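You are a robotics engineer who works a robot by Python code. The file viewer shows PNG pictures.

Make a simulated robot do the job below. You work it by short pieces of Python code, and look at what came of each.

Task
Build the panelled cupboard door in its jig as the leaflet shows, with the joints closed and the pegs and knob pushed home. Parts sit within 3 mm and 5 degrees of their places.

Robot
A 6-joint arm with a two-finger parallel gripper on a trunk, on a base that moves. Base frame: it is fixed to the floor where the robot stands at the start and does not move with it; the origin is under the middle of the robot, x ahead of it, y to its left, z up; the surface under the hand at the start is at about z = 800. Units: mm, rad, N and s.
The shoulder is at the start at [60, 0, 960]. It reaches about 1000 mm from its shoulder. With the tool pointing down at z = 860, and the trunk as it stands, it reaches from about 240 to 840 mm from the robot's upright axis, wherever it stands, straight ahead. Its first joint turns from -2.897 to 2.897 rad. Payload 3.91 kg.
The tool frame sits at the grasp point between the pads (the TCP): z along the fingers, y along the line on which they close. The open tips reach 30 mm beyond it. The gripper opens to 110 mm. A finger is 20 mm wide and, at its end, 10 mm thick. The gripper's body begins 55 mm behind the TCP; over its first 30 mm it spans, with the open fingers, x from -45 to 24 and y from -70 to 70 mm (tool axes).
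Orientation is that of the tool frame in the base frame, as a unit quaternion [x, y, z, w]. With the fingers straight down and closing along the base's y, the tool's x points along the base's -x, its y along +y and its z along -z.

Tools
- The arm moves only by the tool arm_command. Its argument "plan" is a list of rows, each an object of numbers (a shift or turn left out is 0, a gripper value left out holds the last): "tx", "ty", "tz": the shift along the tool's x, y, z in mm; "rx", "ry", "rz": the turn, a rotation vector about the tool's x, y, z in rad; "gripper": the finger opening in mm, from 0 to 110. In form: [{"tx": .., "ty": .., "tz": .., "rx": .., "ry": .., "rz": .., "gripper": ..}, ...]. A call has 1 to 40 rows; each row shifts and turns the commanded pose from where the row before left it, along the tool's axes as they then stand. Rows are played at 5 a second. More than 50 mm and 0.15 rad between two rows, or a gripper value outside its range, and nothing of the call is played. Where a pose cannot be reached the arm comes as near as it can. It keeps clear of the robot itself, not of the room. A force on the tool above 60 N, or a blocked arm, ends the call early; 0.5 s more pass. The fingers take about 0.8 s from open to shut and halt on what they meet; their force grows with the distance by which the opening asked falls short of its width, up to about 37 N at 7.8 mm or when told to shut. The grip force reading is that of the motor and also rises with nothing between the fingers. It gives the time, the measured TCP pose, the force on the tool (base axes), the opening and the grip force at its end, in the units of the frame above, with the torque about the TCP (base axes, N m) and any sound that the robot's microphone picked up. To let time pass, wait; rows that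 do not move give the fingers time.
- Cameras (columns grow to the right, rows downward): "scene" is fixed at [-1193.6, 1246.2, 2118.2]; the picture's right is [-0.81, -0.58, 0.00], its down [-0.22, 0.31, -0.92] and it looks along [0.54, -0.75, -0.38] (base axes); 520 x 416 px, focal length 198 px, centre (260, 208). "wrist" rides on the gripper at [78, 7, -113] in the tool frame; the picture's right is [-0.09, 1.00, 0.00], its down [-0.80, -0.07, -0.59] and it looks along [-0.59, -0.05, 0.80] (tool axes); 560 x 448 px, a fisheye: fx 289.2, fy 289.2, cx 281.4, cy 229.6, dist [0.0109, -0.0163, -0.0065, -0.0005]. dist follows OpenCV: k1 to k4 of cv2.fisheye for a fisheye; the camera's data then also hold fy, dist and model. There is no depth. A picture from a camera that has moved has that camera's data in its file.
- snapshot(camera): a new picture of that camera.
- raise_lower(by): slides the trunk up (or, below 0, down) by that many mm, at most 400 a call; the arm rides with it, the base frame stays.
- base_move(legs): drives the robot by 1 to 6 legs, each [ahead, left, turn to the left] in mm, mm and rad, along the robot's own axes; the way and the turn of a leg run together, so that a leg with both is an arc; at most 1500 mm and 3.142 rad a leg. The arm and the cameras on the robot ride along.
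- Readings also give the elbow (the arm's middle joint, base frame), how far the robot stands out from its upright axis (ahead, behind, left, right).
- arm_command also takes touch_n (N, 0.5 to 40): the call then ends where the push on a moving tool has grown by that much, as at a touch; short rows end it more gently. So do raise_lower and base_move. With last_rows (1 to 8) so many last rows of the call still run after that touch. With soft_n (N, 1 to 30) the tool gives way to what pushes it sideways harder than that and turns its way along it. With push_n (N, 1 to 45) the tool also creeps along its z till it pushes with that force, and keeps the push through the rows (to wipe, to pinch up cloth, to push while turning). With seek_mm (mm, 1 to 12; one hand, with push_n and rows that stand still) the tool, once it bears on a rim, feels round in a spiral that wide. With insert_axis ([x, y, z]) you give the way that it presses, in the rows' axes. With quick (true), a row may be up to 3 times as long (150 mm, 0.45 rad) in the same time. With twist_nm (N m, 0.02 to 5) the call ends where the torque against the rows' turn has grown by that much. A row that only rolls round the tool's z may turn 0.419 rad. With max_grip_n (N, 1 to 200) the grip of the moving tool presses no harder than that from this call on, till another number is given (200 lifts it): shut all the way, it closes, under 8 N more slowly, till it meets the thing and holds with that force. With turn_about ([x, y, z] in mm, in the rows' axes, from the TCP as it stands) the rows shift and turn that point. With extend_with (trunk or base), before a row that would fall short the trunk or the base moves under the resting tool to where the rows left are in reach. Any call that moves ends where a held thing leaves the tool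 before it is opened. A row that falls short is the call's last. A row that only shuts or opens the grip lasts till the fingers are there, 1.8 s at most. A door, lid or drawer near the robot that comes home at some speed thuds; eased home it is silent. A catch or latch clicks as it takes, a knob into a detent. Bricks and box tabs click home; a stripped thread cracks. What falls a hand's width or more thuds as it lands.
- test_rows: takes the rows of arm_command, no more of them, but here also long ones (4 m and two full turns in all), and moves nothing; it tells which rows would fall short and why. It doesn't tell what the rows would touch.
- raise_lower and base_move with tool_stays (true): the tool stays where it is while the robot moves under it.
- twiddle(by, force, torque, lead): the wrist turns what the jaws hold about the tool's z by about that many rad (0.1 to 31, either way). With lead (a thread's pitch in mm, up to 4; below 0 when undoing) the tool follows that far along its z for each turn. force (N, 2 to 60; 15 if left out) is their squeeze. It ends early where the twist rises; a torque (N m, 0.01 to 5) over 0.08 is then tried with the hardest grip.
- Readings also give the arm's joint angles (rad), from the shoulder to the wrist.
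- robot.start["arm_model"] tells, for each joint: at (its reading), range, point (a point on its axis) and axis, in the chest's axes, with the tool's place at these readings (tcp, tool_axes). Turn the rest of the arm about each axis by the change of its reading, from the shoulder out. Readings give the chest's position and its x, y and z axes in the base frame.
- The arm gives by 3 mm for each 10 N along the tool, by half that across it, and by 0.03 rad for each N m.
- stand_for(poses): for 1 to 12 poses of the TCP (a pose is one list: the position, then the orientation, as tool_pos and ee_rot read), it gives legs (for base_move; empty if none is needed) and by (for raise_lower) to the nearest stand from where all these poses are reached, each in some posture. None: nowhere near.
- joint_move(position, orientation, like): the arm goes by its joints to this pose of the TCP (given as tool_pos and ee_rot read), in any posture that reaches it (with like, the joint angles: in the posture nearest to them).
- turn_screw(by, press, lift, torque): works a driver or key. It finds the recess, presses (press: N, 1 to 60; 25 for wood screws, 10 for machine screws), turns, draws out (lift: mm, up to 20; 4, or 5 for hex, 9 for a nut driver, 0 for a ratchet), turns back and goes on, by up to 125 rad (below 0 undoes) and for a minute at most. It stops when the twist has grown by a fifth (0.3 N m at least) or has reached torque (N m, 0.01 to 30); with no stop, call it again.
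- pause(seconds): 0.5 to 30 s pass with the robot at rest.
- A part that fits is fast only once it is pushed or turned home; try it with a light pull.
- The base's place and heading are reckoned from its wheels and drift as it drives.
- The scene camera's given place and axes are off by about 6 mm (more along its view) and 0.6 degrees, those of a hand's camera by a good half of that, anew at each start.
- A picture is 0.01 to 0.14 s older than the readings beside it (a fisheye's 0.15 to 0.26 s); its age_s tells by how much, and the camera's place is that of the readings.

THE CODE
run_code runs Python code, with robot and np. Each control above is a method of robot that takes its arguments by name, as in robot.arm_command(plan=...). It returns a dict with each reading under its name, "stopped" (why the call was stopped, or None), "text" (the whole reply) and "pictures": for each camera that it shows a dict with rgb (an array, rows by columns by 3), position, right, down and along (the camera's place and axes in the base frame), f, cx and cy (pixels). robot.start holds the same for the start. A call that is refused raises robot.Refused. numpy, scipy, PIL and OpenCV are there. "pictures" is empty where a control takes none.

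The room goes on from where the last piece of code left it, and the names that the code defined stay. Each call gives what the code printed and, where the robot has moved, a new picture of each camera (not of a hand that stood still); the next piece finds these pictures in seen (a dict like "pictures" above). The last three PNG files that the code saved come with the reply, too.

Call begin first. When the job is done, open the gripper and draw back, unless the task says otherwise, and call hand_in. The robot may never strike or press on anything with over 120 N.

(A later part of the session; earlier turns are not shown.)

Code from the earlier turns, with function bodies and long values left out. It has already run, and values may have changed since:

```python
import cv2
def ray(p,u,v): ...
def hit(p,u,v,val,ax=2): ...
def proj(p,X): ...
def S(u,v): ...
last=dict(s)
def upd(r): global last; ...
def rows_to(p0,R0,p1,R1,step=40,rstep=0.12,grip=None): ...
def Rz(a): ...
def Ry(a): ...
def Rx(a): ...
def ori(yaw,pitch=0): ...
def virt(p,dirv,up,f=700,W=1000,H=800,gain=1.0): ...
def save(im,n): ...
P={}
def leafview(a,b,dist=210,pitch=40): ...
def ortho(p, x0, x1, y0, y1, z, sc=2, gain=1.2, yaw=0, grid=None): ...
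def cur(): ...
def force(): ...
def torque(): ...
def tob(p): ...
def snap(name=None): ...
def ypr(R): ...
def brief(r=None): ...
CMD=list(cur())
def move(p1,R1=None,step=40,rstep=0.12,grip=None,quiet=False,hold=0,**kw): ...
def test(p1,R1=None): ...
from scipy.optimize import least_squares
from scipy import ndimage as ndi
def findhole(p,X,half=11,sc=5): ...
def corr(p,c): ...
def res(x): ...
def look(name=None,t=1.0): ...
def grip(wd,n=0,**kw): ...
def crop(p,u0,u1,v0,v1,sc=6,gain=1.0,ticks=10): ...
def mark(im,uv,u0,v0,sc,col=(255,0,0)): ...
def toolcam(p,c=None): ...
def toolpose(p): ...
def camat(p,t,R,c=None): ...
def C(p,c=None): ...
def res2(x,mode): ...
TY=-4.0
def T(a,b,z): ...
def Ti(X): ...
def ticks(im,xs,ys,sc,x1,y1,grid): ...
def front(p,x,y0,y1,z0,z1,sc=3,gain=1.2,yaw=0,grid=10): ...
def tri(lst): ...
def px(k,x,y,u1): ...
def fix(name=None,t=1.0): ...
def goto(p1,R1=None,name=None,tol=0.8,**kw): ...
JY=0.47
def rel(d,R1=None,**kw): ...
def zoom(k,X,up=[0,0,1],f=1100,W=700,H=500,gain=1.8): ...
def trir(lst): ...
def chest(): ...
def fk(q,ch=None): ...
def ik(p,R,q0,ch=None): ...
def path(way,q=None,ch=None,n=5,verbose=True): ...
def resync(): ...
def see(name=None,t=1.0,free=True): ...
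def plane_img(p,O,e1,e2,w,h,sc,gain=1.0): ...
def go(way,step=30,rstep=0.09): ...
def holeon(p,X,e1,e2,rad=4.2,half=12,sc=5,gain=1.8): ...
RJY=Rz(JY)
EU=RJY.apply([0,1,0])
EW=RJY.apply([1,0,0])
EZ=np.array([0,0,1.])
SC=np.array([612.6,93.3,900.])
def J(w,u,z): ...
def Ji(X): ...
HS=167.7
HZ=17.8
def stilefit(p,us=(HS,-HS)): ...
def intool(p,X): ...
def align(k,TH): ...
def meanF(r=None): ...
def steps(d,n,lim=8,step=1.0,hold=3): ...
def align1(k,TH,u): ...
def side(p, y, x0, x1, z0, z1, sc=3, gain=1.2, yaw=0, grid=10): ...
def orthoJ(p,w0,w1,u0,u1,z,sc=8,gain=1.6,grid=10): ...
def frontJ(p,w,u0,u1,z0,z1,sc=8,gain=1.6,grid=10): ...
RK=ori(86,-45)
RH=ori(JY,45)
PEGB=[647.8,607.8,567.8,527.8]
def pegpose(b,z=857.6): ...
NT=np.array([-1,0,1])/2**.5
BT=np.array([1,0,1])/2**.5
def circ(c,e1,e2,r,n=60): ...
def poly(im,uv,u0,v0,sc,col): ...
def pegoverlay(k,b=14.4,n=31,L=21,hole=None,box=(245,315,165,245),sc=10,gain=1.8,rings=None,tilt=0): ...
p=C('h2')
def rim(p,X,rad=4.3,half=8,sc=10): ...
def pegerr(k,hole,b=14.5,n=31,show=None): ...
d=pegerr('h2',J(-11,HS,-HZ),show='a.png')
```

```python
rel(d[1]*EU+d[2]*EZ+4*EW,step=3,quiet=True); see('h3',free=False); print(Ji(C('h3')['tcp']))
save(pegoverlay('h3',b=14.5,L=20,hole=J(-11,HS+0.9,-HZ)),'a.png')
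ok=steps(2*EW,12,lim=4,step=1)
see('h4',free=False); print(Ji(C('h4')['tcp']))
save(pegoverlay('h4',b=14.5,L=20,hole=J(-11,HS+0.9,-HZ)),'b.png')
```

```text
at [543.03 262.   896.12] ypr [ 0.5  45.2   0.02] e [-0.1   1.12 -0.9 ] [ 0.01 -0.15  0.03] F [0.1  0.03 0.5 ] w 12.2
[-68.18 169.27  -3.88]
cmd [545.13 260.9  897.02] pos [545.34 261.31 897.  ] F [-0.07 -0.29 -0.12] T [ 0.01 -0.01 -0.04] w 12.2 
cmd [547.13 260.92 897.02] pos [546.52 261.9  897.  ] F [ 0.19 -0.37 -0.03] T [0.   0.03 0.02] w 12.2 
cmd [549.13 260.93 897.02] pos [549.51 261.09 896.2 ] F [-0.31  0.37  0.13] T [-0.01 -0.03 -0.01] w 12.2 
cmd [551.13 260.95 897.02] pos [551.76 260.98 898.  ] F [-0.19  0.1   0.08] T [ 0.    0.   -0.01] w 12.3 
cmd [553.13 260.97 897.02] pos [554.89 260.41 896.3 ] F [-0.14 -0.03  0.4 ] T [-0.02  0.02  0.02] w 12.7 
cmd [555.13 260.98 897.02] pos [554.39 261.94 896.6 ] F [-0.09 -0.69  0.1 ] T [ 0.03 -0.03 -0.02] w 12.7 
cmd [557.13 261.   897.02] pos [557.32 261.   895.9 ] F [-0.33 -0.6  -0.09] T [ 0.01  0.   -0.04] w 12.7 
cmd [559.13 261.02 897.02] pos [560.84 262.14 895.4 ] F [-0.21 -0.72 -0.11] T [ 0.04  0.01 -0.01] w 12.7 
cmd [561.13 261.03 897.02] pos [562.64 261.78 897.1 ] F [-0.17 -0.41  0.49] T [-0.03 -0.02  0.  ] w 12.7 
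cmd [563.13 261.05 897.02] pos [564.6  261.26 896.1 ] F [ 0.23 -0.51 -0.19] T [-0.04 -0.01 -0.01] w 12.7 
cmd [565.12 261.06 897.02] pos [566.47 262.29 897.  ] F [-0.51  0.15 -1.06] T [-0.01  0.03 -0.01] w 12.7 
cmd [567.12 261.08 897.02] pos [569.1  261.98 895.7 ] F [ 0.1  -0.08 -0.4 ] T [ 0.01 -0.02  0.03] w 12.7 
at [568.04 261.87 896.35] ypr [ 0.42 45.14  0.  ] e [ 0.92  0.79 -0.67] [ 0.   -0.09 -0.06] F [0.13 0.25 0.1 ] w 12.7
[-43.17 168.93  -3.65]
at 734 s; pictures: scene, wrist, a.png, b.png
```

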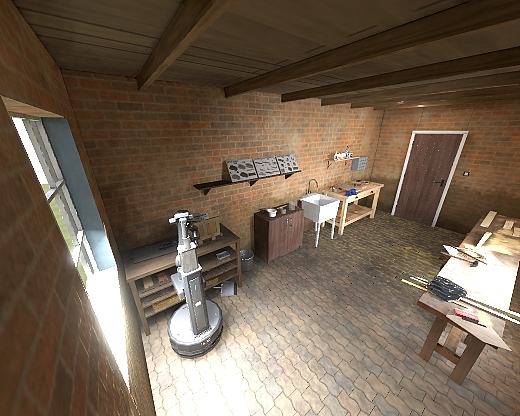

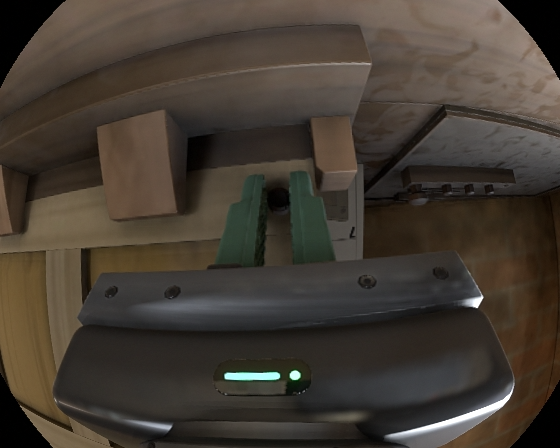

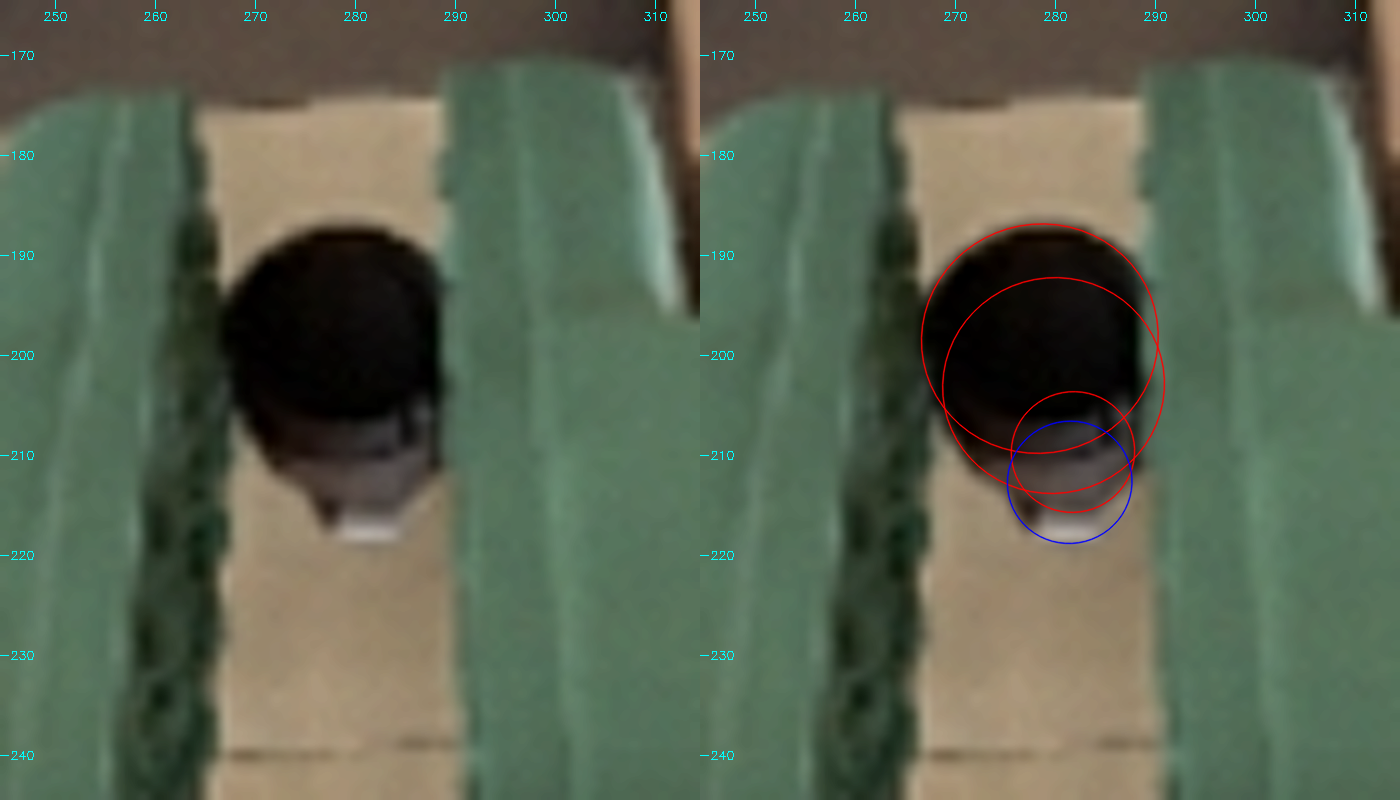

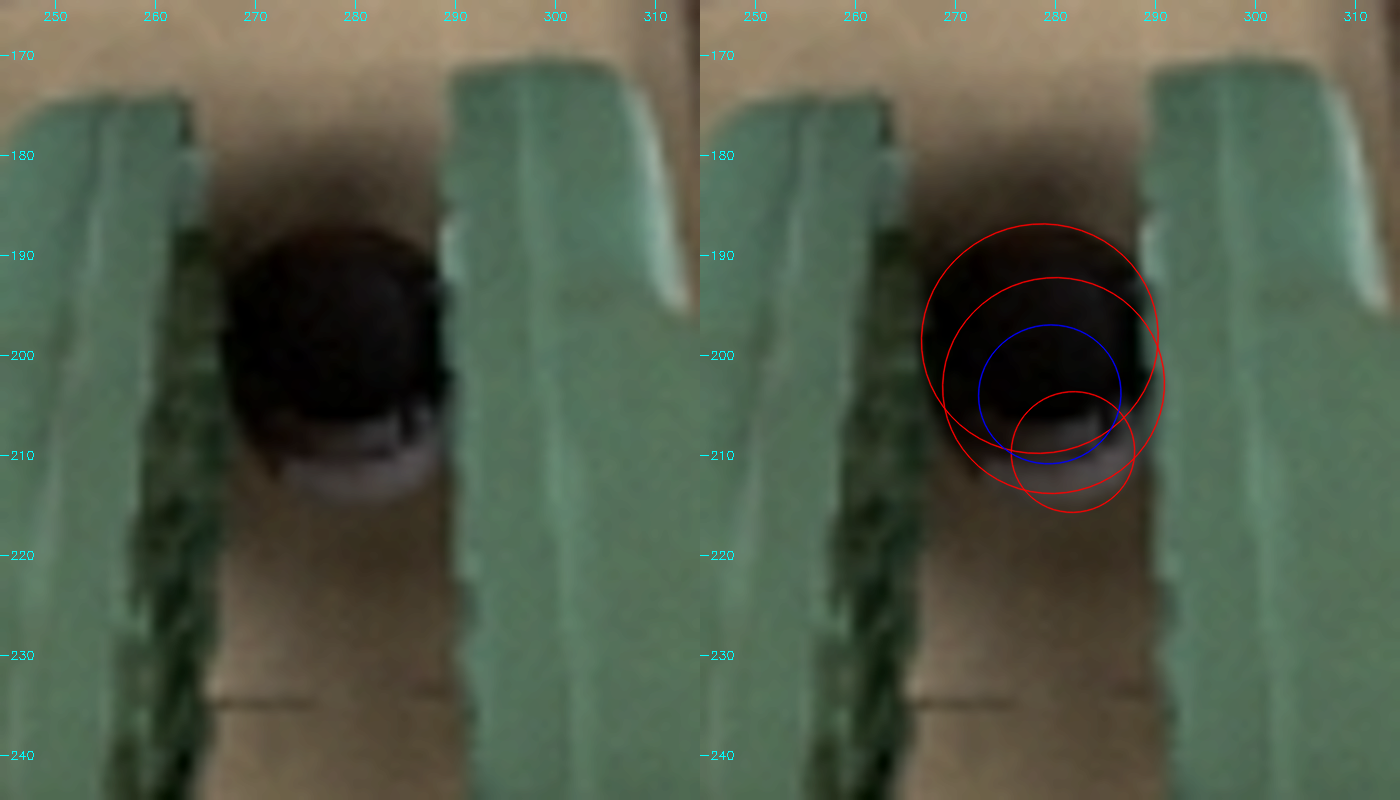

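```python
ok=steps(0.8*EW,8,lim=6,step=0.4)
see('h5',free=False); print(Ji(C('h5')['tcp']))
```

```text
cmd [567.92 261.09 897.02] pos [569.51 262.01 895.4 ] F [-1.52 -0.73  0.39] T [-0.    0.01  0.  ] w 12.7 
cmd [568.72 261.09 897.02] pos [569.6  262.04 895.3 ] F [-2.74 -0.76  1.21] T [ 0.01  0.   -0.03] w 12.7 
cmd [569.52 261.1  897.02] pos [569.11 263.25 896.7 ] F [-4.67 -1.04 -0.65] T [-0.01  0.1  -0.05] w 12.7 
cmd [570.32 261.11 897.02] pos [569.08 263.34 896.7 ] F [-6.21 -1.36  0.72] T [-0.02  0.08 -0.05] w 12.7 
at [568.61 262.77 896.17] ypr [ 0.43 45.03 -0.04] e [-1.71  1.66 -0.84] [-0.03  0.02 -0.08] F [-5.93 -1.82  1.  ] w 12.7
[-42.6  169.82  -3.83]
at 739 s; pictures: scene, wrist
```

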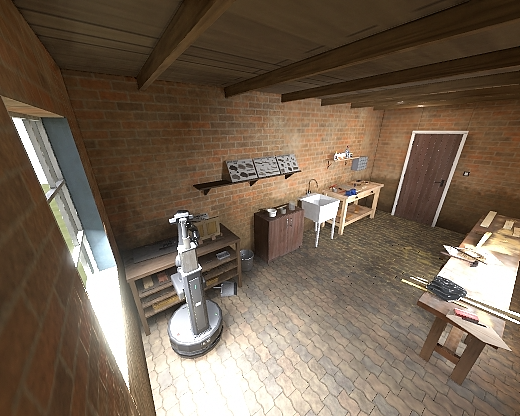

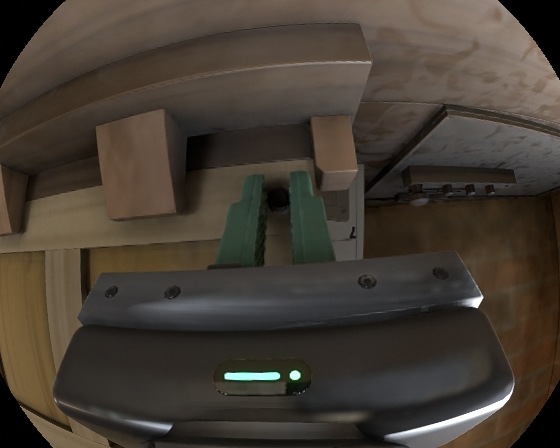

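```python
ok=steps(1.0*EW,8,lim=14,step=0.5)
see('h6',free=False); print(Ji(C('h6')['tcp']))
def shift(k0,k1,box):
    u0,u1,v0,v1=box; a=cv2.cvtColor(P[k0]['rgb'],cv2.COLOR_RGB2GRAY).astype(np.float32)[v0:v1,u0:u1]; b=cv2.cvtColor(P[k1]['rgb'],cv2.COLOR_RGB2GRAY).astype(np.float32)[v0:v1,u0:u1]
    W=np.eye(2,3,dtype=np.float32)
    try: _,W=cv2.findTransformECC(a,b,W,cv2.MOTION_TRANSLATION,(3,100,1e-5),None,3)
    except Exception as e: return None
    return W[:,2]
for n,box in dict(jigcorner=(335,375,15,75),bench=(380,440,30,90),tray=(400,470,95,150),stop=(310,360,110,190),jaw=(90,190,105,225),peg=(268,288,184,216)).items(): print(n,shift('h4','h5',box),shift('h4','h6',box))
```

```text
cmd [571.32 261.12 897.02] pos [569.11 263.25 896.7 ] F [-8.16  0.3   0.89] T [-0.02  0.11 -0.05] w 12.7 
cmd [572.32 261.12 897.02] pos [571.63 262.6  896.8 ] F [-7.79 -0.56  1.01] T [ 0.01  0.1  -0.04] w 12.7 
cmd [573.32 261.13 897.02] pos [572.17 262.56 896.9 ] F [-8.5   0.86  1.41] T [ 0.05  0.09 -0.05] w 12.7 
cmd [574.32 261.14 897.02] pos [573.78 262.45 897.7 ] F [-8.68 -0.69  1.14] T [ 0.03  0.13 -0.06] w 12.7 
cmd [575.32 261.15 897.02] pos [574.6  262.19 896.7 ] F [-8.58 -0.6   0.85] T [-0.02  0.08 -0.1 ] w 12.7 
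cmd [576.32 261.16 897.02] pos [575.17 262.06 896.7 ] F [-8.48  0.78  1.57] T [-0.01  0.07 -0.04] w 12.7 
cmd [577.32 261.16 897.02] pos [576.28 262.53 896.5 ] F [-8.49 -1.14  1.85] T [ 0.02  0.09 -0.1 ] w 12.7 
cmd [578.32 261.17 897.02] pos [577.83 263.24 896.5 ] F [-8.63 -0.78  1.51] T [-0.02  0.08 -0.05] w 12.7 
at [576.92 262.35 896.6 ] ypr [ 0.22 45.02  0.14] e [-1.41  1.17 -0.42] [ 0.1   0.03 -0.17] F [-8.01 -0.92  2.2 ] w 12.7
[-34.3  169.33  -3.4 ]
jigcorner [ 0.33 -1.47] [ 1.97 -0.71]
bench [ 0.67 -0.91] [ 3.14 -8.75]
tray [ 0.75 -0.3 ] [ 4.18 -5.36]
stop [ 0.16 -0.32] [ 0.41 -0.36]
jaw [-0.9  -0.34] [-1.26 -1.28]
peg [ 0.08 -0.09] [-0.31  0.03]
at 749 s; pictures: scene, wrist
```

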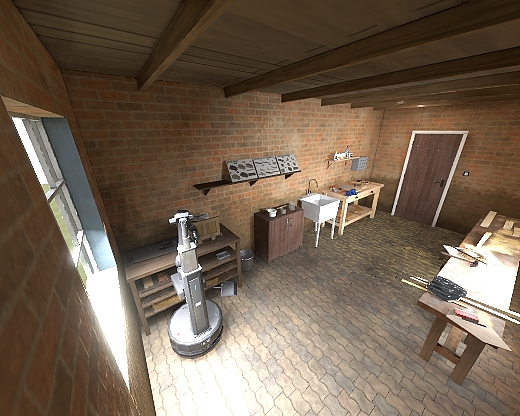

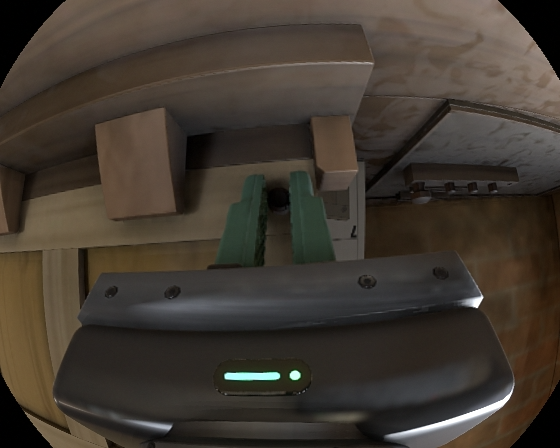

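```python
for i in range(7):
    steps(-1.0*EW,1,lim=14,step=0.5)
    if meanF()[0]>3: break
see('h7',free=False); print(Ji(C('h7')['tcp']))
for n,box in dict(jigcorner=(335,375,15,75),bench=(380,440,30,90),tray=(400,470,95,150),stop=(310,360,110,190),jaw=(90,190,105,225),peg=(268,288,184,216)).items(): print(n,shift('h6','h7',box))
```

```text
cmd [577.32 261.16 897.02] pos [577.87 263.15 896.4 ] F [-6.45  0.99  1.94] T [ 0.01  0.03 -0.01] w 12.7 
cmd [576.32 261.16 897.02] pos [577.87 263.15 896.5 ] F [-4.79 -0.01 -0.38] T [ 0.01  0.1  -0.01] w 12.7 
cmd [575.32 261.15 897.02] pos [577.83 262.93 896.  ] F [-1.46  0.8   0.26] T [0.02 0.04 0.06] w 12.7 
cmd [574.32 261.14 897.02] pos [577.52 262.93 896.5 ] F [ 0.23  0.65 -0.29] T [ 0.02 -0.    0.02] w 12.7 
cmd [573.32 261.13 897.02] pos [576.35 263.29 897.1 ] F [0.17 0.49 0.23] T [-0.    0.01 -0.01] w 12.7 
cmd [572.32 261.12 897.02] pos [573.69 262.74 896.7 ] F [0.39 0.29 0.02] T [ 0.01 -0.02  0.03] w 12.7 
cmd [571.32 261.12 897.02] pos [573.49 262.36 896.8 ] F [ 0.29  0.58 -0.06] T [0.   0.03 0.01] w 12.7 
at [572.87 262.52 896.24] ypr [ 0.51 45.13  0.03] e [ 1.55  1.41 -0.78] [ 0.02 -0.08  0.05] F [ 0.16  0.79 -0.1 ] w 12.7
[-38.34 169.54  -3.76]
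jigcorner [-0.44  4.81]
bench [-1.39  3.54]
tray [-2.01  2.24]
stop [-0.16  2.09]
jaw [3.12 1.44]
peg [0.99 0.38]
at 758 s; pictures: scene, wrist
```

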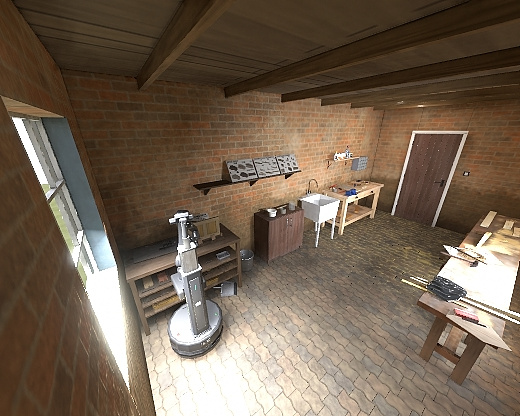

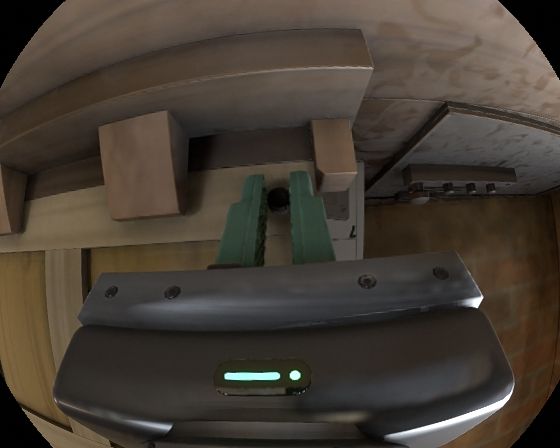

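```python
for i in range(8):
    steps(1.0*EW,1,lim=14,step=0.5)
    if meanF()[0]<-3: break
rel(-1.0*EW,hold=2,quiet=True); grip(30,1)
rel([-45,0,35],step=10,quiet=True); grip(110)
go([([480,93,1110],ori(0,60))]); see('f3')
save(frontJ(C('f3'),-11,-220,220,-50,220,3.3,1.6),'a.png')
```

```text
cmd [572.32 261.12 897.02] pos [573.84 262.26 896.4 ] F [-0.34  1.68  0.19] T [ 0.02 -0.    0.03] w 12.7 
cmd [573.32 261.13 897.02] pos [574.86 262.7  897.4 ] F [-0.22 -0.11  0.69] T [ 0.   -0.01 -0.01] w 12.7 
cmd [574.32 261.14 897.02] pos [576.73 263.41 895.6 ] F [0.18 1.   1.23] T [ 0.03 -0.01  0.06] w 12.7 
cmd [575.32 261.15 897.02] pos [577.8  262.71 896.8 ] F [-3.12  1.76 -0.78] T [0.04 0.07 0.05] w 12.7 
t 764.2 pos [577.42 262.27 896.7 ] ypr [ 0.36 44.96  0.2 ] F [ 0.03 -0.41 -0.2 ] T [-0.    0.01 -0.01] w 29.6 gf 0.1 
   | mean force: [0.16, 0.54, -0.36]
t 767.0 pos [532.09 261.63 931.  ] ypr [ 0.38 44.93  0.44] F [-0.06  0.19 -0.6 ] T [0.03 0.02 0.  ] w 109.7 gf 0.1 
   | mean force: [0.02, -0.02, 0.04]
at [ 482.16   92.62 1108.31] ypr [ 0.41 59.9  -0.46] e [ 2.16 -0.38 -1.69] [-0.23  0.1   0.01] F [ 0.32  0.63 -0.1 ] w 109.7
at 770 s; pictures: scene, wrist, a.png
```

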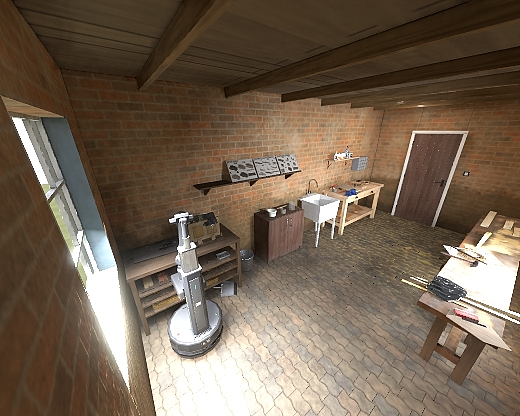

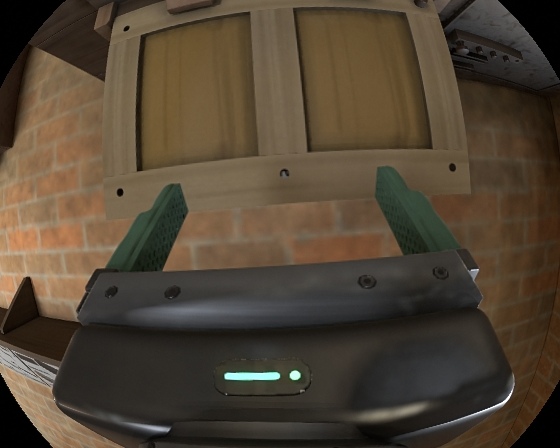

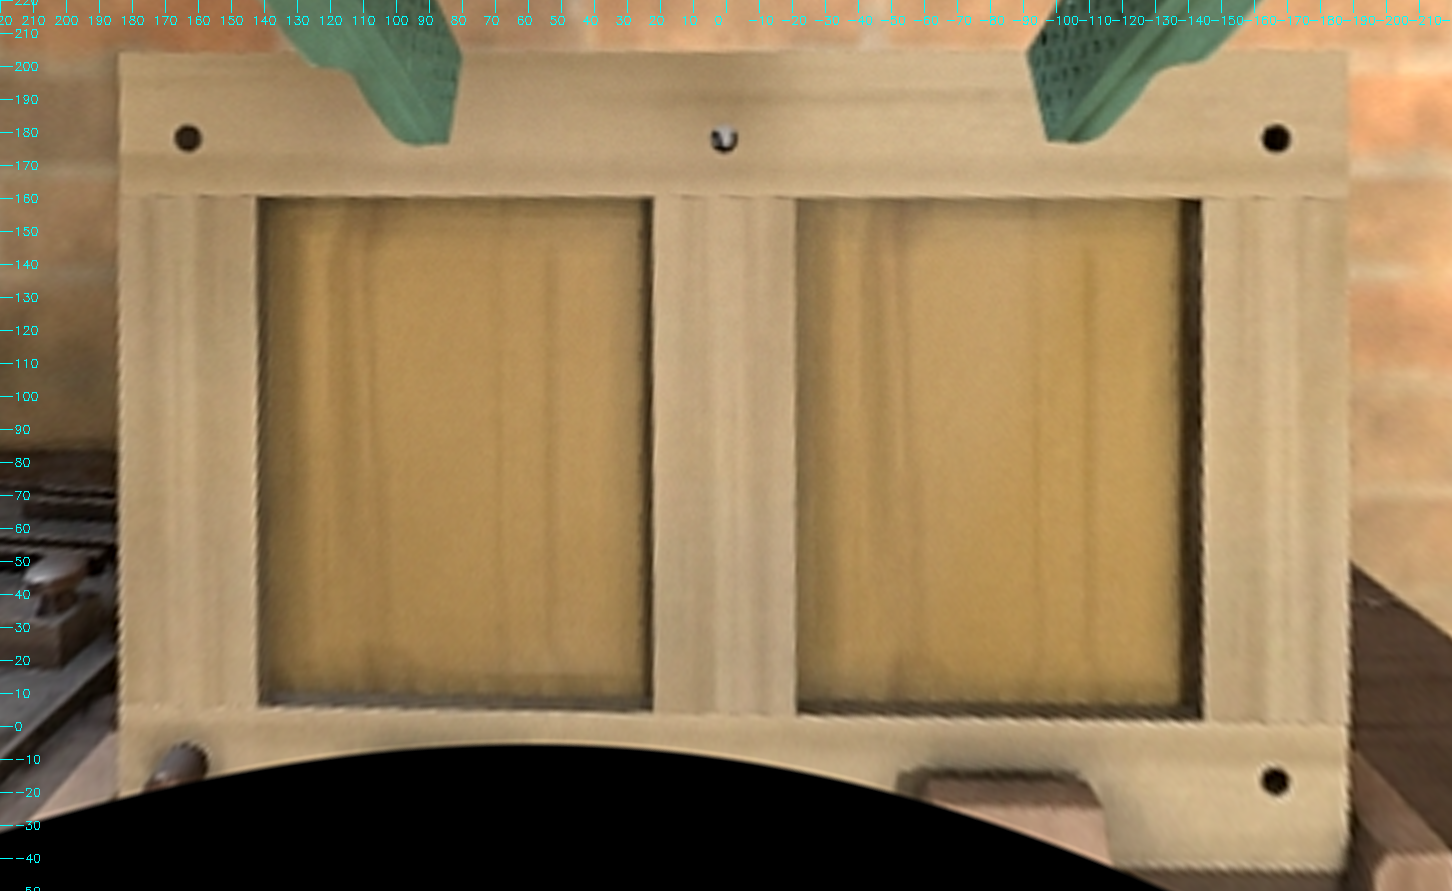

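```python
HT=177.8
def setJ(c,yaw):
    global SC,JY,RJY,EU,EW,RH
    SC=np.array(c,float); JY=yaw; RJY=Rz(JY); EU=RJY.apply([0,1,0]); EW=RJY.apply([1,0,0]); RH=ori(JY,45)
def doorfit(k,holes,guess=None,apply=True):
    p=C(k); uv=[]; ims=[]
    for i,(u,z) in enumerate(holes):
        X=J(-11,u,z) if guess is None else J(-11,*guess[i])
        Y,r_,im=rim(p,X); uv.append(proj(p,Y)); ims.append(im)
    def r(x):
        return np.r_[np.ravel([proj(p,SC+x[:3]+Rz(JY+x[3]).apply([-11,u,z]))-q for (u,z),q in zip(holes,uv)])]
    f=least_squares(r,np.zeros(4)); print('door shift',f.x,'res',f.fun)
    if apply: setJ(SC+[f.x[0],f.x[1],0],JY+f.x[3])
    return np.hstack(ims)
hl=[(HS,HT),(0,HT),(-HS,HT),(-HS,-HZ)]
doorfit('f2',hl+[(HS,-HZ)],apply=False)
save(doorfit('f3',hl,guess=[(163,178),(0,178),(-167,178),(-166,-17)]),'b.png'); print(SC,JY)
RS=ori(-90+JY,50)
path([([480,330,1080],ori(-30,50)),([540,380,1000],RS),(J(-23,255,20),RS)])
ok=go([([480,330,1080],ori(-30,50)),([540,400,1000],RS),(J(-23,290,40),RS),(J(-23,255,15),RS)]); see('sd1')
p=C('sd1'); print(Ji(p['position']))
def sideJ(p,u,w0,w1,z0,z1,sc=14,gain=1.8,grid=5):
    im=plane_img(p,J(w1,u,z1),-EW,-EZ,w1-w0,z1-z0,sc,gain).copy()
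    for x in range(int(np.ceil(z0/grid)*grid),int(z1)+1,grid):
        vv=int(round((z1-x)*sc)); cv2.line(im,(0,vv),(12,vv),(0,255,255),1); cv2.putText(im,str(x),(14,vv+4),0,0.4,(0,255,255),1)
    for y in range(int(np.ceil(w0/grid)*grid),int(w1)+1,grid):
        uu=int(round((w1-y)*sc)); cv2.line(im,(uu,0),(uu,12),(0,255,255),1); cv2.putText(im,str(y),(uu-12,24),0,0.4,(0,255,255),1)
    return im
save(sideJ(p,HS,-40,20,-45,10),'a.png')
```

```text
door shift [-0.43  0.19 -0.51  0.1 ] res [-0.02  0.2  -0.04 -0.11  0.09 -0.03 -0.06 -0.05  0.01 -0.03]
door shift [ 4.61  0.17 -0.   -1.16] res [ 0.04  0.29 -0.04 -0.03  0.08 -0.29 -0.12  0.02]
[617.21  93.47 900.  ] -0.6920302562817489
[ 480.  330. 1080.] [-30.  50.   0.] q [ 0.16 -0.22  2.23 -0.8   0.4   1.01] err 0.0 min5 0.32 el [  31.  500. 1370.] fe [ 332.  456. 1169.] wr [ 344.  409. 1212.]
[ 540.  380. 1000.] [-91.  50.   0.] q [-0.25  0.38  1.95 -0.88  1.28  2.32] err 0.0 min5 0.57 el [ 278.  509. 1379.] fe [ 499.  568. 1094.] wr [ 542.  537. 1132.]
[597. 349. 920.] [-91.  50.   0.] q [-0.13  0.63  1.88 -1.01  1.11  2.43] err 0.0 min5 1.11 el [ 379.  509. 1339.] fe [ 551.  534. 1018.] wr [ 599.  506. 1052.]
at [599.29 349.81 915.54] ypr [-90.92  50.1    0.08] e [2.   1.07 0.54] [-0.1  -0.05 -0.17] F [ 0.44 -0.38  0.  ] w 109.7
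[-11.85 390.97  29.59]
at 780 s; pictures: scene, wrist, b.png, a.png
```

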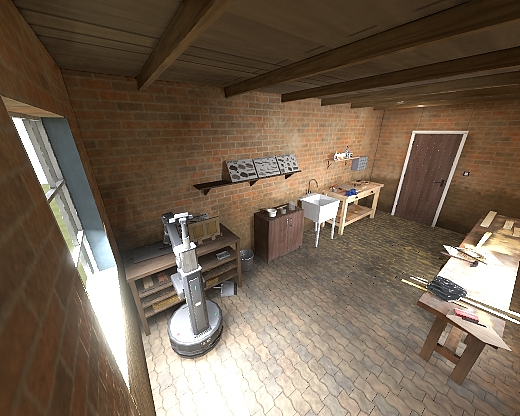

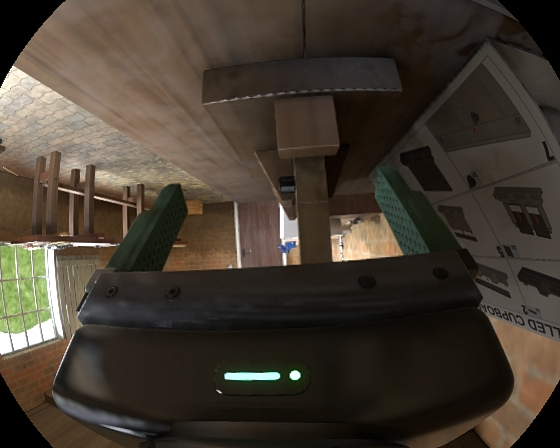

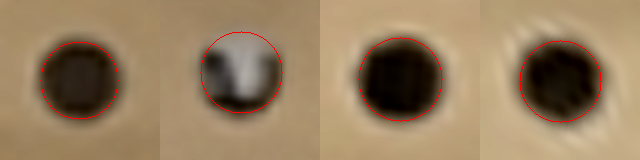

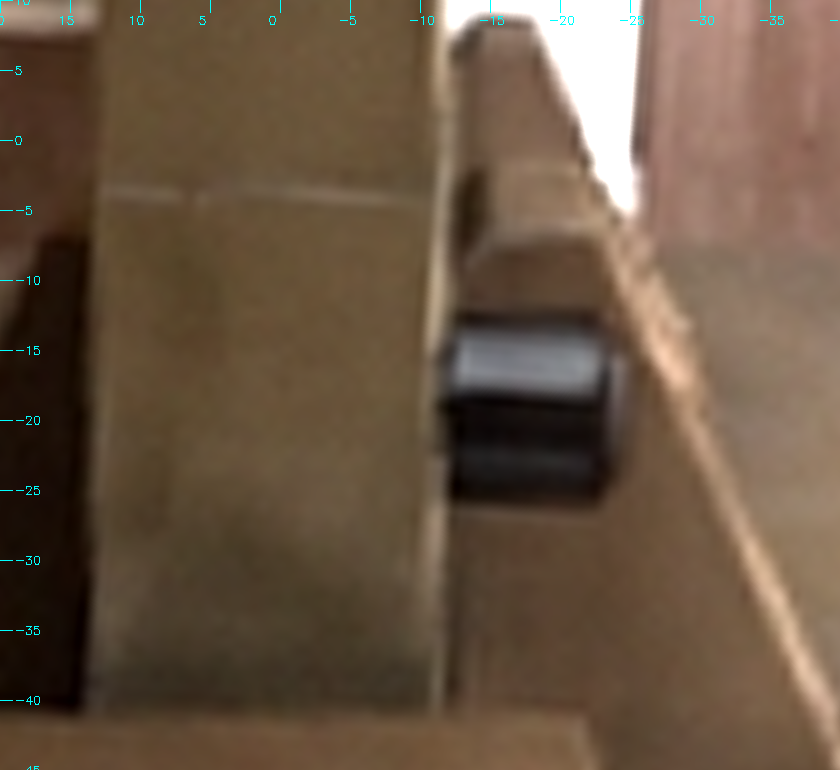

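```python
p=C('sd1'); cw=Ji(p['tcp']); print(cw,Ji(CMD[0]))
off=Ji(CMD[0])-cw; off[1:]=0
RS=ori(-90+JY,60)
grip(56)
move(J(-6.75+off[0],250,-3),RS,step=10,quiet=True); see('sd2',free=False)
r=move(J(-6.75+off[0],HS+18,-HZ+10.4),RS,step=4,touch_n=3); see('sd3',free=False)
save(np.hstack([sideJ(C(k),HS,-40,30,-45,10,10) for k in ['sd2','sd3']]),'a.png'); print(Ji(C('sd3')['tcp']))
```

```text
[-21.01 256.1   15.54] [-22.5  255.27  15.14]
t 781.1 pos [598.73 349.42 915.2 ] ypr [-90.9   49.94  -0.09] F [-0.13  0.06 -0.1 ] T [ 0.01  0.03 -0.02] w 55.8 gf 0.1 
   | mean force: [-0.29, -0.01, 0.18]
at [614.04 344.53 897.61] ypr [-90.96  59.75   0.19] e [2.05 0.97 0.61] [ 0.24 -0.1  -0.1 ] F [ 0.18 -0.89  0.6 ] w 55.8
t 788.0 pos [613.06 280.05 893.7 ] ypr [-90.92  59.72   0.26] F [1.08 0.24 0.3 ] T [0.01 0.04 0.02] w 55.8 gf 0.1 
at [612.62 279.41 893.44] ypr [-90.96  59.73   0.17] e [1.41 0.15 0.84] [ 0.27 -0.09 -0.12] F [ 0.69 -0.51  0.3 ] w 55.8
[ -6.83 185.87  -6.56]
at 789 s; pictures: scene, wrist, a.png
```

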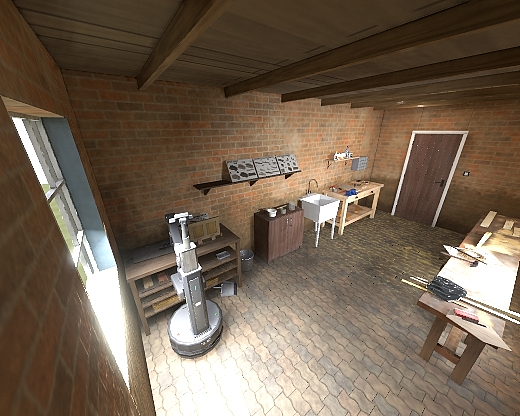

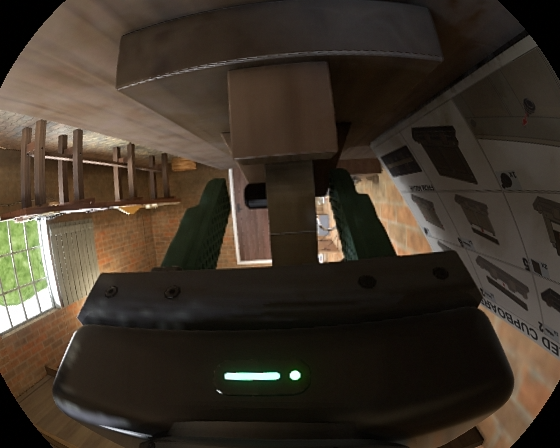

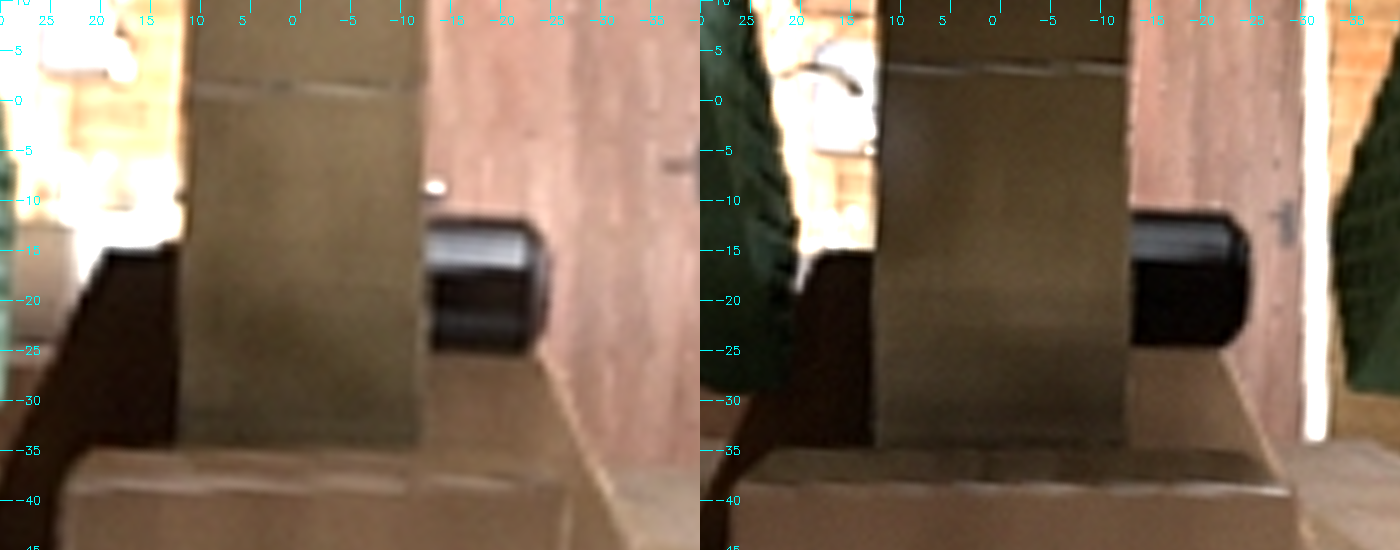

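```python
grip(0,3,max_grip_n=5); see('sd4',free=False)
grip(0,5,max_grip_n=200); see('sd5',free=False); print(last['text'])
grip(56,1); see('sd6',free=False)
save(np.hstack([sideJ(C(k),HS,-35,20,-35,0,10) for k in ['sd3','sd5','sd6']]),'a.png')
print(shift('sd3','sd6',(240,266,180,212)),shift('sd3','sd6',(268,325,165,240)))
```

```text
t 794.7 pos [613.38 279.42 894.  ] ypr [-90.42  59.9   -0.48] F [ 0.56 -0.76 -1.3 ] T [ 0.02  0.02 -0.02] w 34.7 gf 4.9 
   | mean force: [0.25, -0.31, -0.86]
at [612.86 279.79 893.39] ypr [-90.64  59.85  -0.28] e [1.65 0.53 0.79] [ 0.15  0.14 -0.19] F [ 0.73 -0.29  0.  ] w 34.7
t 797.2 pos [613.6  279.39 894.  ] ypr [-90.42  59.9   -0.48] F [ 1.07 -1.34 -1.1 ] T [ 0.01  0.   -0.03] w 34.3 gf 37.3 
   | mean force: [0.12, -1.08, -1.35]
at [613.14 279.75 893.43] ypr [-90.48  59.84  -0.41] e [1.93 0.49 0.83] [ 0.16  0.2  -0.15] F [ 1.12 -2.48 -1.  ] w 34.3
time_s: 798.3
tool_pos: [669.9, 76.1, 894.0]
ee_rot: [0.704, 0.505, -0.407, 0.289]
ft_force: [0.3, -2.7, -1.0]
mean force: [0.04, -1.12, -1.08]
wrist_torque: [-0.03, 0.02, -0.01]
width: 34.3
finger_force: 37.2
joint angles: [0.021, 0.757, 0.0, 1.878, -1.293, 1.119, 2.571]
elbow: [555.2, 319.9, 1304.7]
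trunk travel left (down, up): [-374.0, 166.0]
robot x, y, heading: [253.3, 420.7, -0.306]
stands out: [559.0, 280.0, 280.0, 280.0]
chest position: [255.5, 422.0, 958.6]
chest axes: [[0.9541, -0.2994, -0.0013], [0.2994, 0.9541, 0.0003], [0.0012, -0.0007, 1.0]]
t 799.3 pos [613.5  279.67 893.7 ] ypr [-90.42  59.9   -0.48] F [ 0.35 -0.1  -0.1 ] T [ 0.02  0.01 -0.02] w 56.3 gf 0.1 
   | mean force: [0.06, -0.48, -0.36]
at [612.96 280.   893.13] ypr [-90.41  59.84  -0.49] e [1.75 0.74 0.53] [ 0.17  0.25 -0.15] F [-0.63  0.    0.2 ] w 56.3
[-0.29  0.33] [-1.07  0.12]
at 800 s; pictures: scene, wrist, a.png
```

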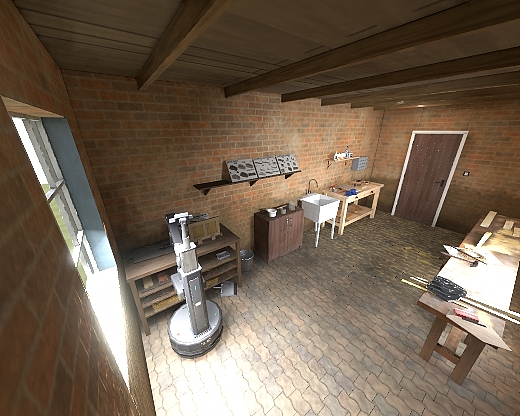

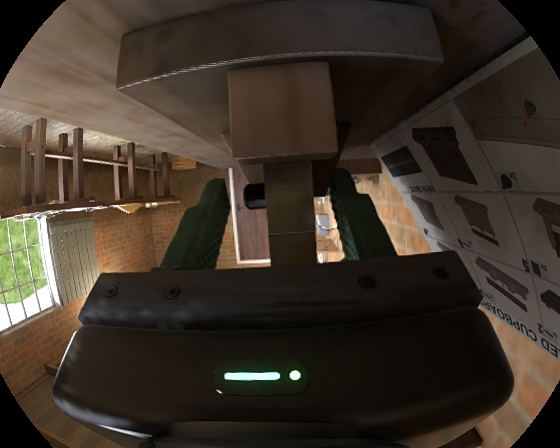

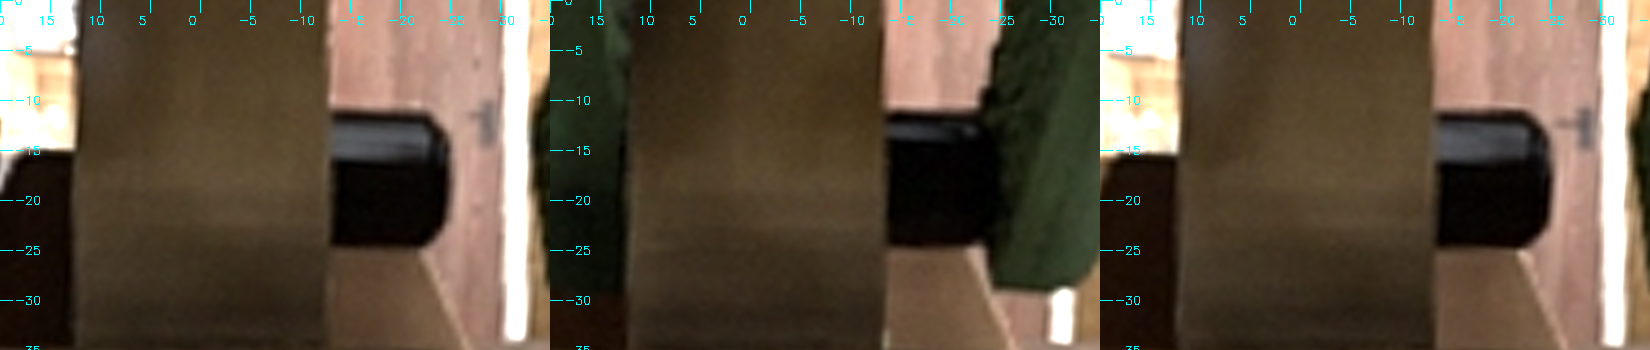

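```python
move(J(-8,270,15),RS,step=10,quiet=True)
path([([560,420,1020],ori(-80,40)),([640,520,1020],ori(0,0)),(T(730,600,960),ori(50,-20)),(pegpose(PEGB[1],930),RK)])
ok=go([([560,420,1020],ori(-80,40)),([640,520,1020],ori(0,0)),(T(730,600,960),ori(50,-20)),(pegpose(PEGB[1],930),RK)]); grip(24); see()
move(pegpose(PEGB[1],878),RK,step=10,quiet=True); see('e5')
save(ortho(C('e5'),710,765,550,650,841,10,2.2,TY,10),'a.png'); print(Ti(CMD[0]),Ti(C('e5')['tcp']))
```

```text
[ 560.  420. 1020.] [-80.  40.  -0.] q [-0.3   0.29  1.88 -0.75  1.2   2.07] err 0.0 min5 1.19 el [ 243.  505. 1385.] fe [ 500.  588. 1139.] wr [ 537.  550. 1177.]
[ 640.  520. 1020.] [ 0. -0.  0.] q [-0.21  0.43  1.42  0.    1.3   0.22] err 0.0 min5 1.07 el [ 301.  511. 1371.] fe [ 627.  584. 1225.] wr [ 640.  520. 1225.]
[770. 548. 960.] [ 50. -20.  -0.] q [-0.27  0.9   0.88 -0.19  1.65 -0.58] err 0.0 min5 1.37 el [ 467.  567. 1264.] fe [ 797.  662. 1140.] wr [ 815.  601. 1153.]
[779. 569. 930.] [ 86. -45.   0.] q [-0.43  1.    1.   -0.67  1.59 -0.92] err 0.0 min5 1.59 el [ 475.  624. 1234.] fe [ 754.  754. 1038.] wr [ 789.  714. 1075.]
t 814.4 pos [780.57 571.59 930.8 ] ypr [ 86.03 -44.97  -0.01] F [-0.35 -0.22 -0.3 ] T [0.   0.02 0.03] w 24.0 gf 0.1 
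   | mean force: [0.02, 0.04, -0.12]
at [780.09 571.05 931.13] ypr [ 86.   -44.99  -0.03] e [1.17 1.59 1.13] [ 0.01 -0.02  0.03] F [ 0.47 -0.48  0.5 ] w 24.0
at [779.88 571.37 879.37] ypr [ 86.02 -44.95   0.04] e [0.96 1.92 1.37] [ 0.06  0.02 -0.01] F [0.04 0.54 1.3 ] w 24.0
[737.51 622.9  878.34] [738.13 624.38 879.37]
at 818 s; pictures: scene, wrist, a.png
```

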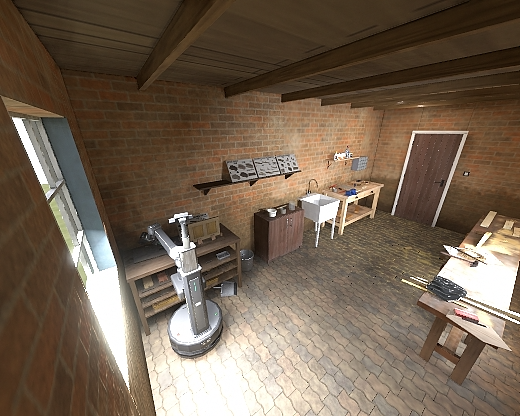

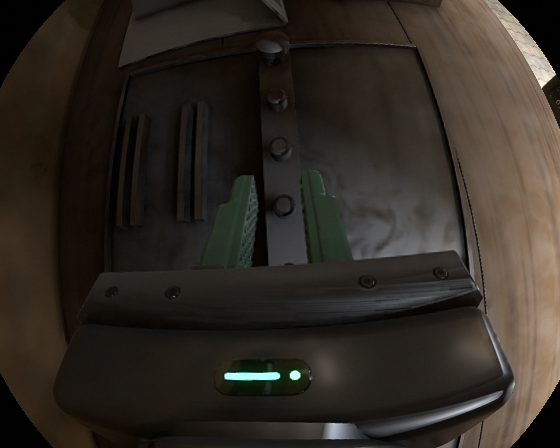

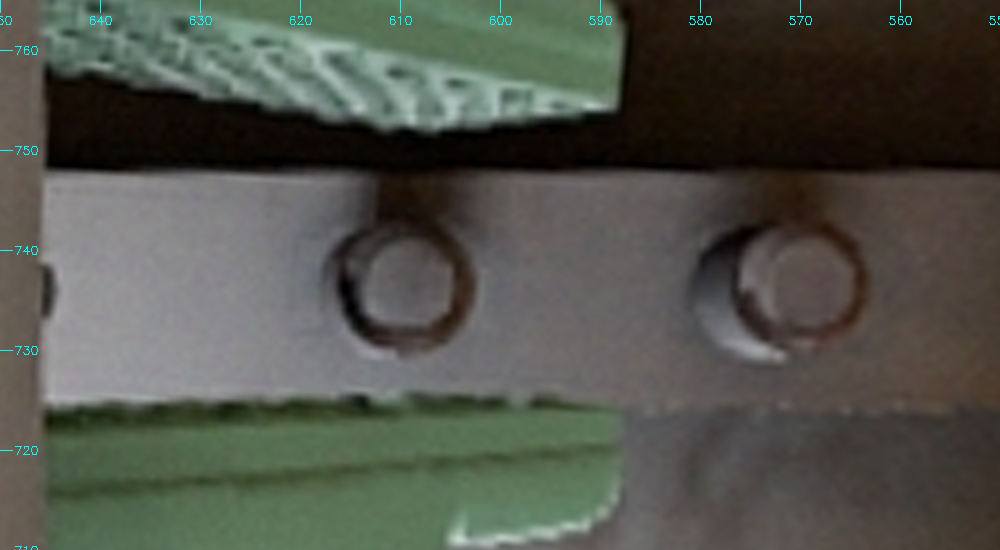

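```python
def pickpeg(da,db,tag,opn=19):
    c=Ti(CMD[0]); grip(opn)
    r=move(T(c[0]+da,c[1]+db,860),RK,step=4,touch_n=3,quiet=True)
    if r['stopped']: return False
    for i in range(10):
        rel([0,0,-1],hold=3,quiet=True); F=meanF()
        if F[2]>1.2: break
    print('touch',CMD[0][2],cur()[0][2],F)
    rel([0,0,1.2+F[2]*0.35],hold=2,quiet=True); see(tag+'a',free=False)
    grip(0,2); see(tag+'b',free=False)
    ok=steps([0,0,12],3,lim=6,step=3); see(tag+'c',free=False)
    return ok and 11<last['width']<14
ok=pickpeg(-1.3,-0.5,'e6')
if ok:
    ok=go([(pegpose(PEGB[1],980),RK),([620,520,1020],ori(45,0)),([510,380,1020],ori(10,35)),(J(-110,100,80),RH),(J(-100,-HS,40),RH)]); see()
    move(J(-72,-HS+1.0,-13.4),RH,step=8,quiet=True); see('i1')
    save(pegoverlay('i1',b=14.5,L=20,hole=J(-11,-HS,-HZ)),'a.png'); d=pegerr('i1',J(-11,-HS,-HZ),show='b.png')
```

```text
t 819.1 pos [780.09 570.48 879.6 ] ypr [ 86.15 -45.09   0.11] F [-0.19  0.25  0.1 ] T [ 0.01 -0.05  0.01] w 18.9 gf 0.1 
   | mean force: [-0.02, -0.1, -0.01]
touch 855.0 857.1 [-0.6  -0.04  2.62]
at [777.06 569.79 857.25] ypr [ 86.16 -45.09   0.14] e [-0.77  0.27  0.13] [-0.08  0.1   0.06] F [0.16 0.16 0.3 ] w 18.9
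t 827.9 pos [777.86 568.6  858.3 ] ypr [ 86.03 -44.97  -0.01] F [-0.44  0.07 -0.4 ] T [ 0.01 -0.01  0.01] w 12.3 gf 37.3 
   | mean force: [0.1, 0.26, -0.17]
at [777.82 569.18 858.52] ypr [ 86.04 -44.94   0.03] e [-0.   -0.34  1.4 ] [0.06 0.02 0.02] F [ 0.69 -0.51 -0.5 ] w 12.3
cmd [777.83 569.52 869.12] pos [779.42 569.63 867.8 ] F [-0.05  0.41 -0.2 ] T [0.   0.   0.01] w 12.3 
cmd [777.83 569.52 881.12] pos [779.47 571.75 882.  ] F [-0.09 -0.18 -0.11] T [-0.02 -0.01 -0.01] w 12.3 
cmd [777.83 569.52 893.12] pos [778.51 570.18 893.1 ] F [ 0.09 -0.15  0.3 ] T [0.   0.02 0.  ] w 12.2 
at [778.29 570.36 893.82] ypr [ 86.1  -44.96   0.02] e [0.46 0.84 0.71] [0.04 0.01 0.08] F [0.03 0.22 0.1 ] w 12.2
at [516.71 -72.65 939.21] ypr [-1.02 45.17  0.6 ] e [ 1.52  0.36 -0.79] [ 0.42 -0.18  0.1 ] F [0.73 0.34 0.  ] w 12.2
at [544.16 -72.8  885.9 ] ypr [-0.8  44.9   0.23] e [ 0.96 -0.46 -0.7 ] [0.17 0.1  0.06] F [-0.41  0.6  -0.3 ] w 12.2
hole [ -11.   -166.78  -17.38] r 4.62 [284.2  229.24] tip [ -20.06 -167.05  -28.69] d [ 9.06  0.27 11.31]
at 851 s; pictures: scene, wrist, a.png, b.png
```

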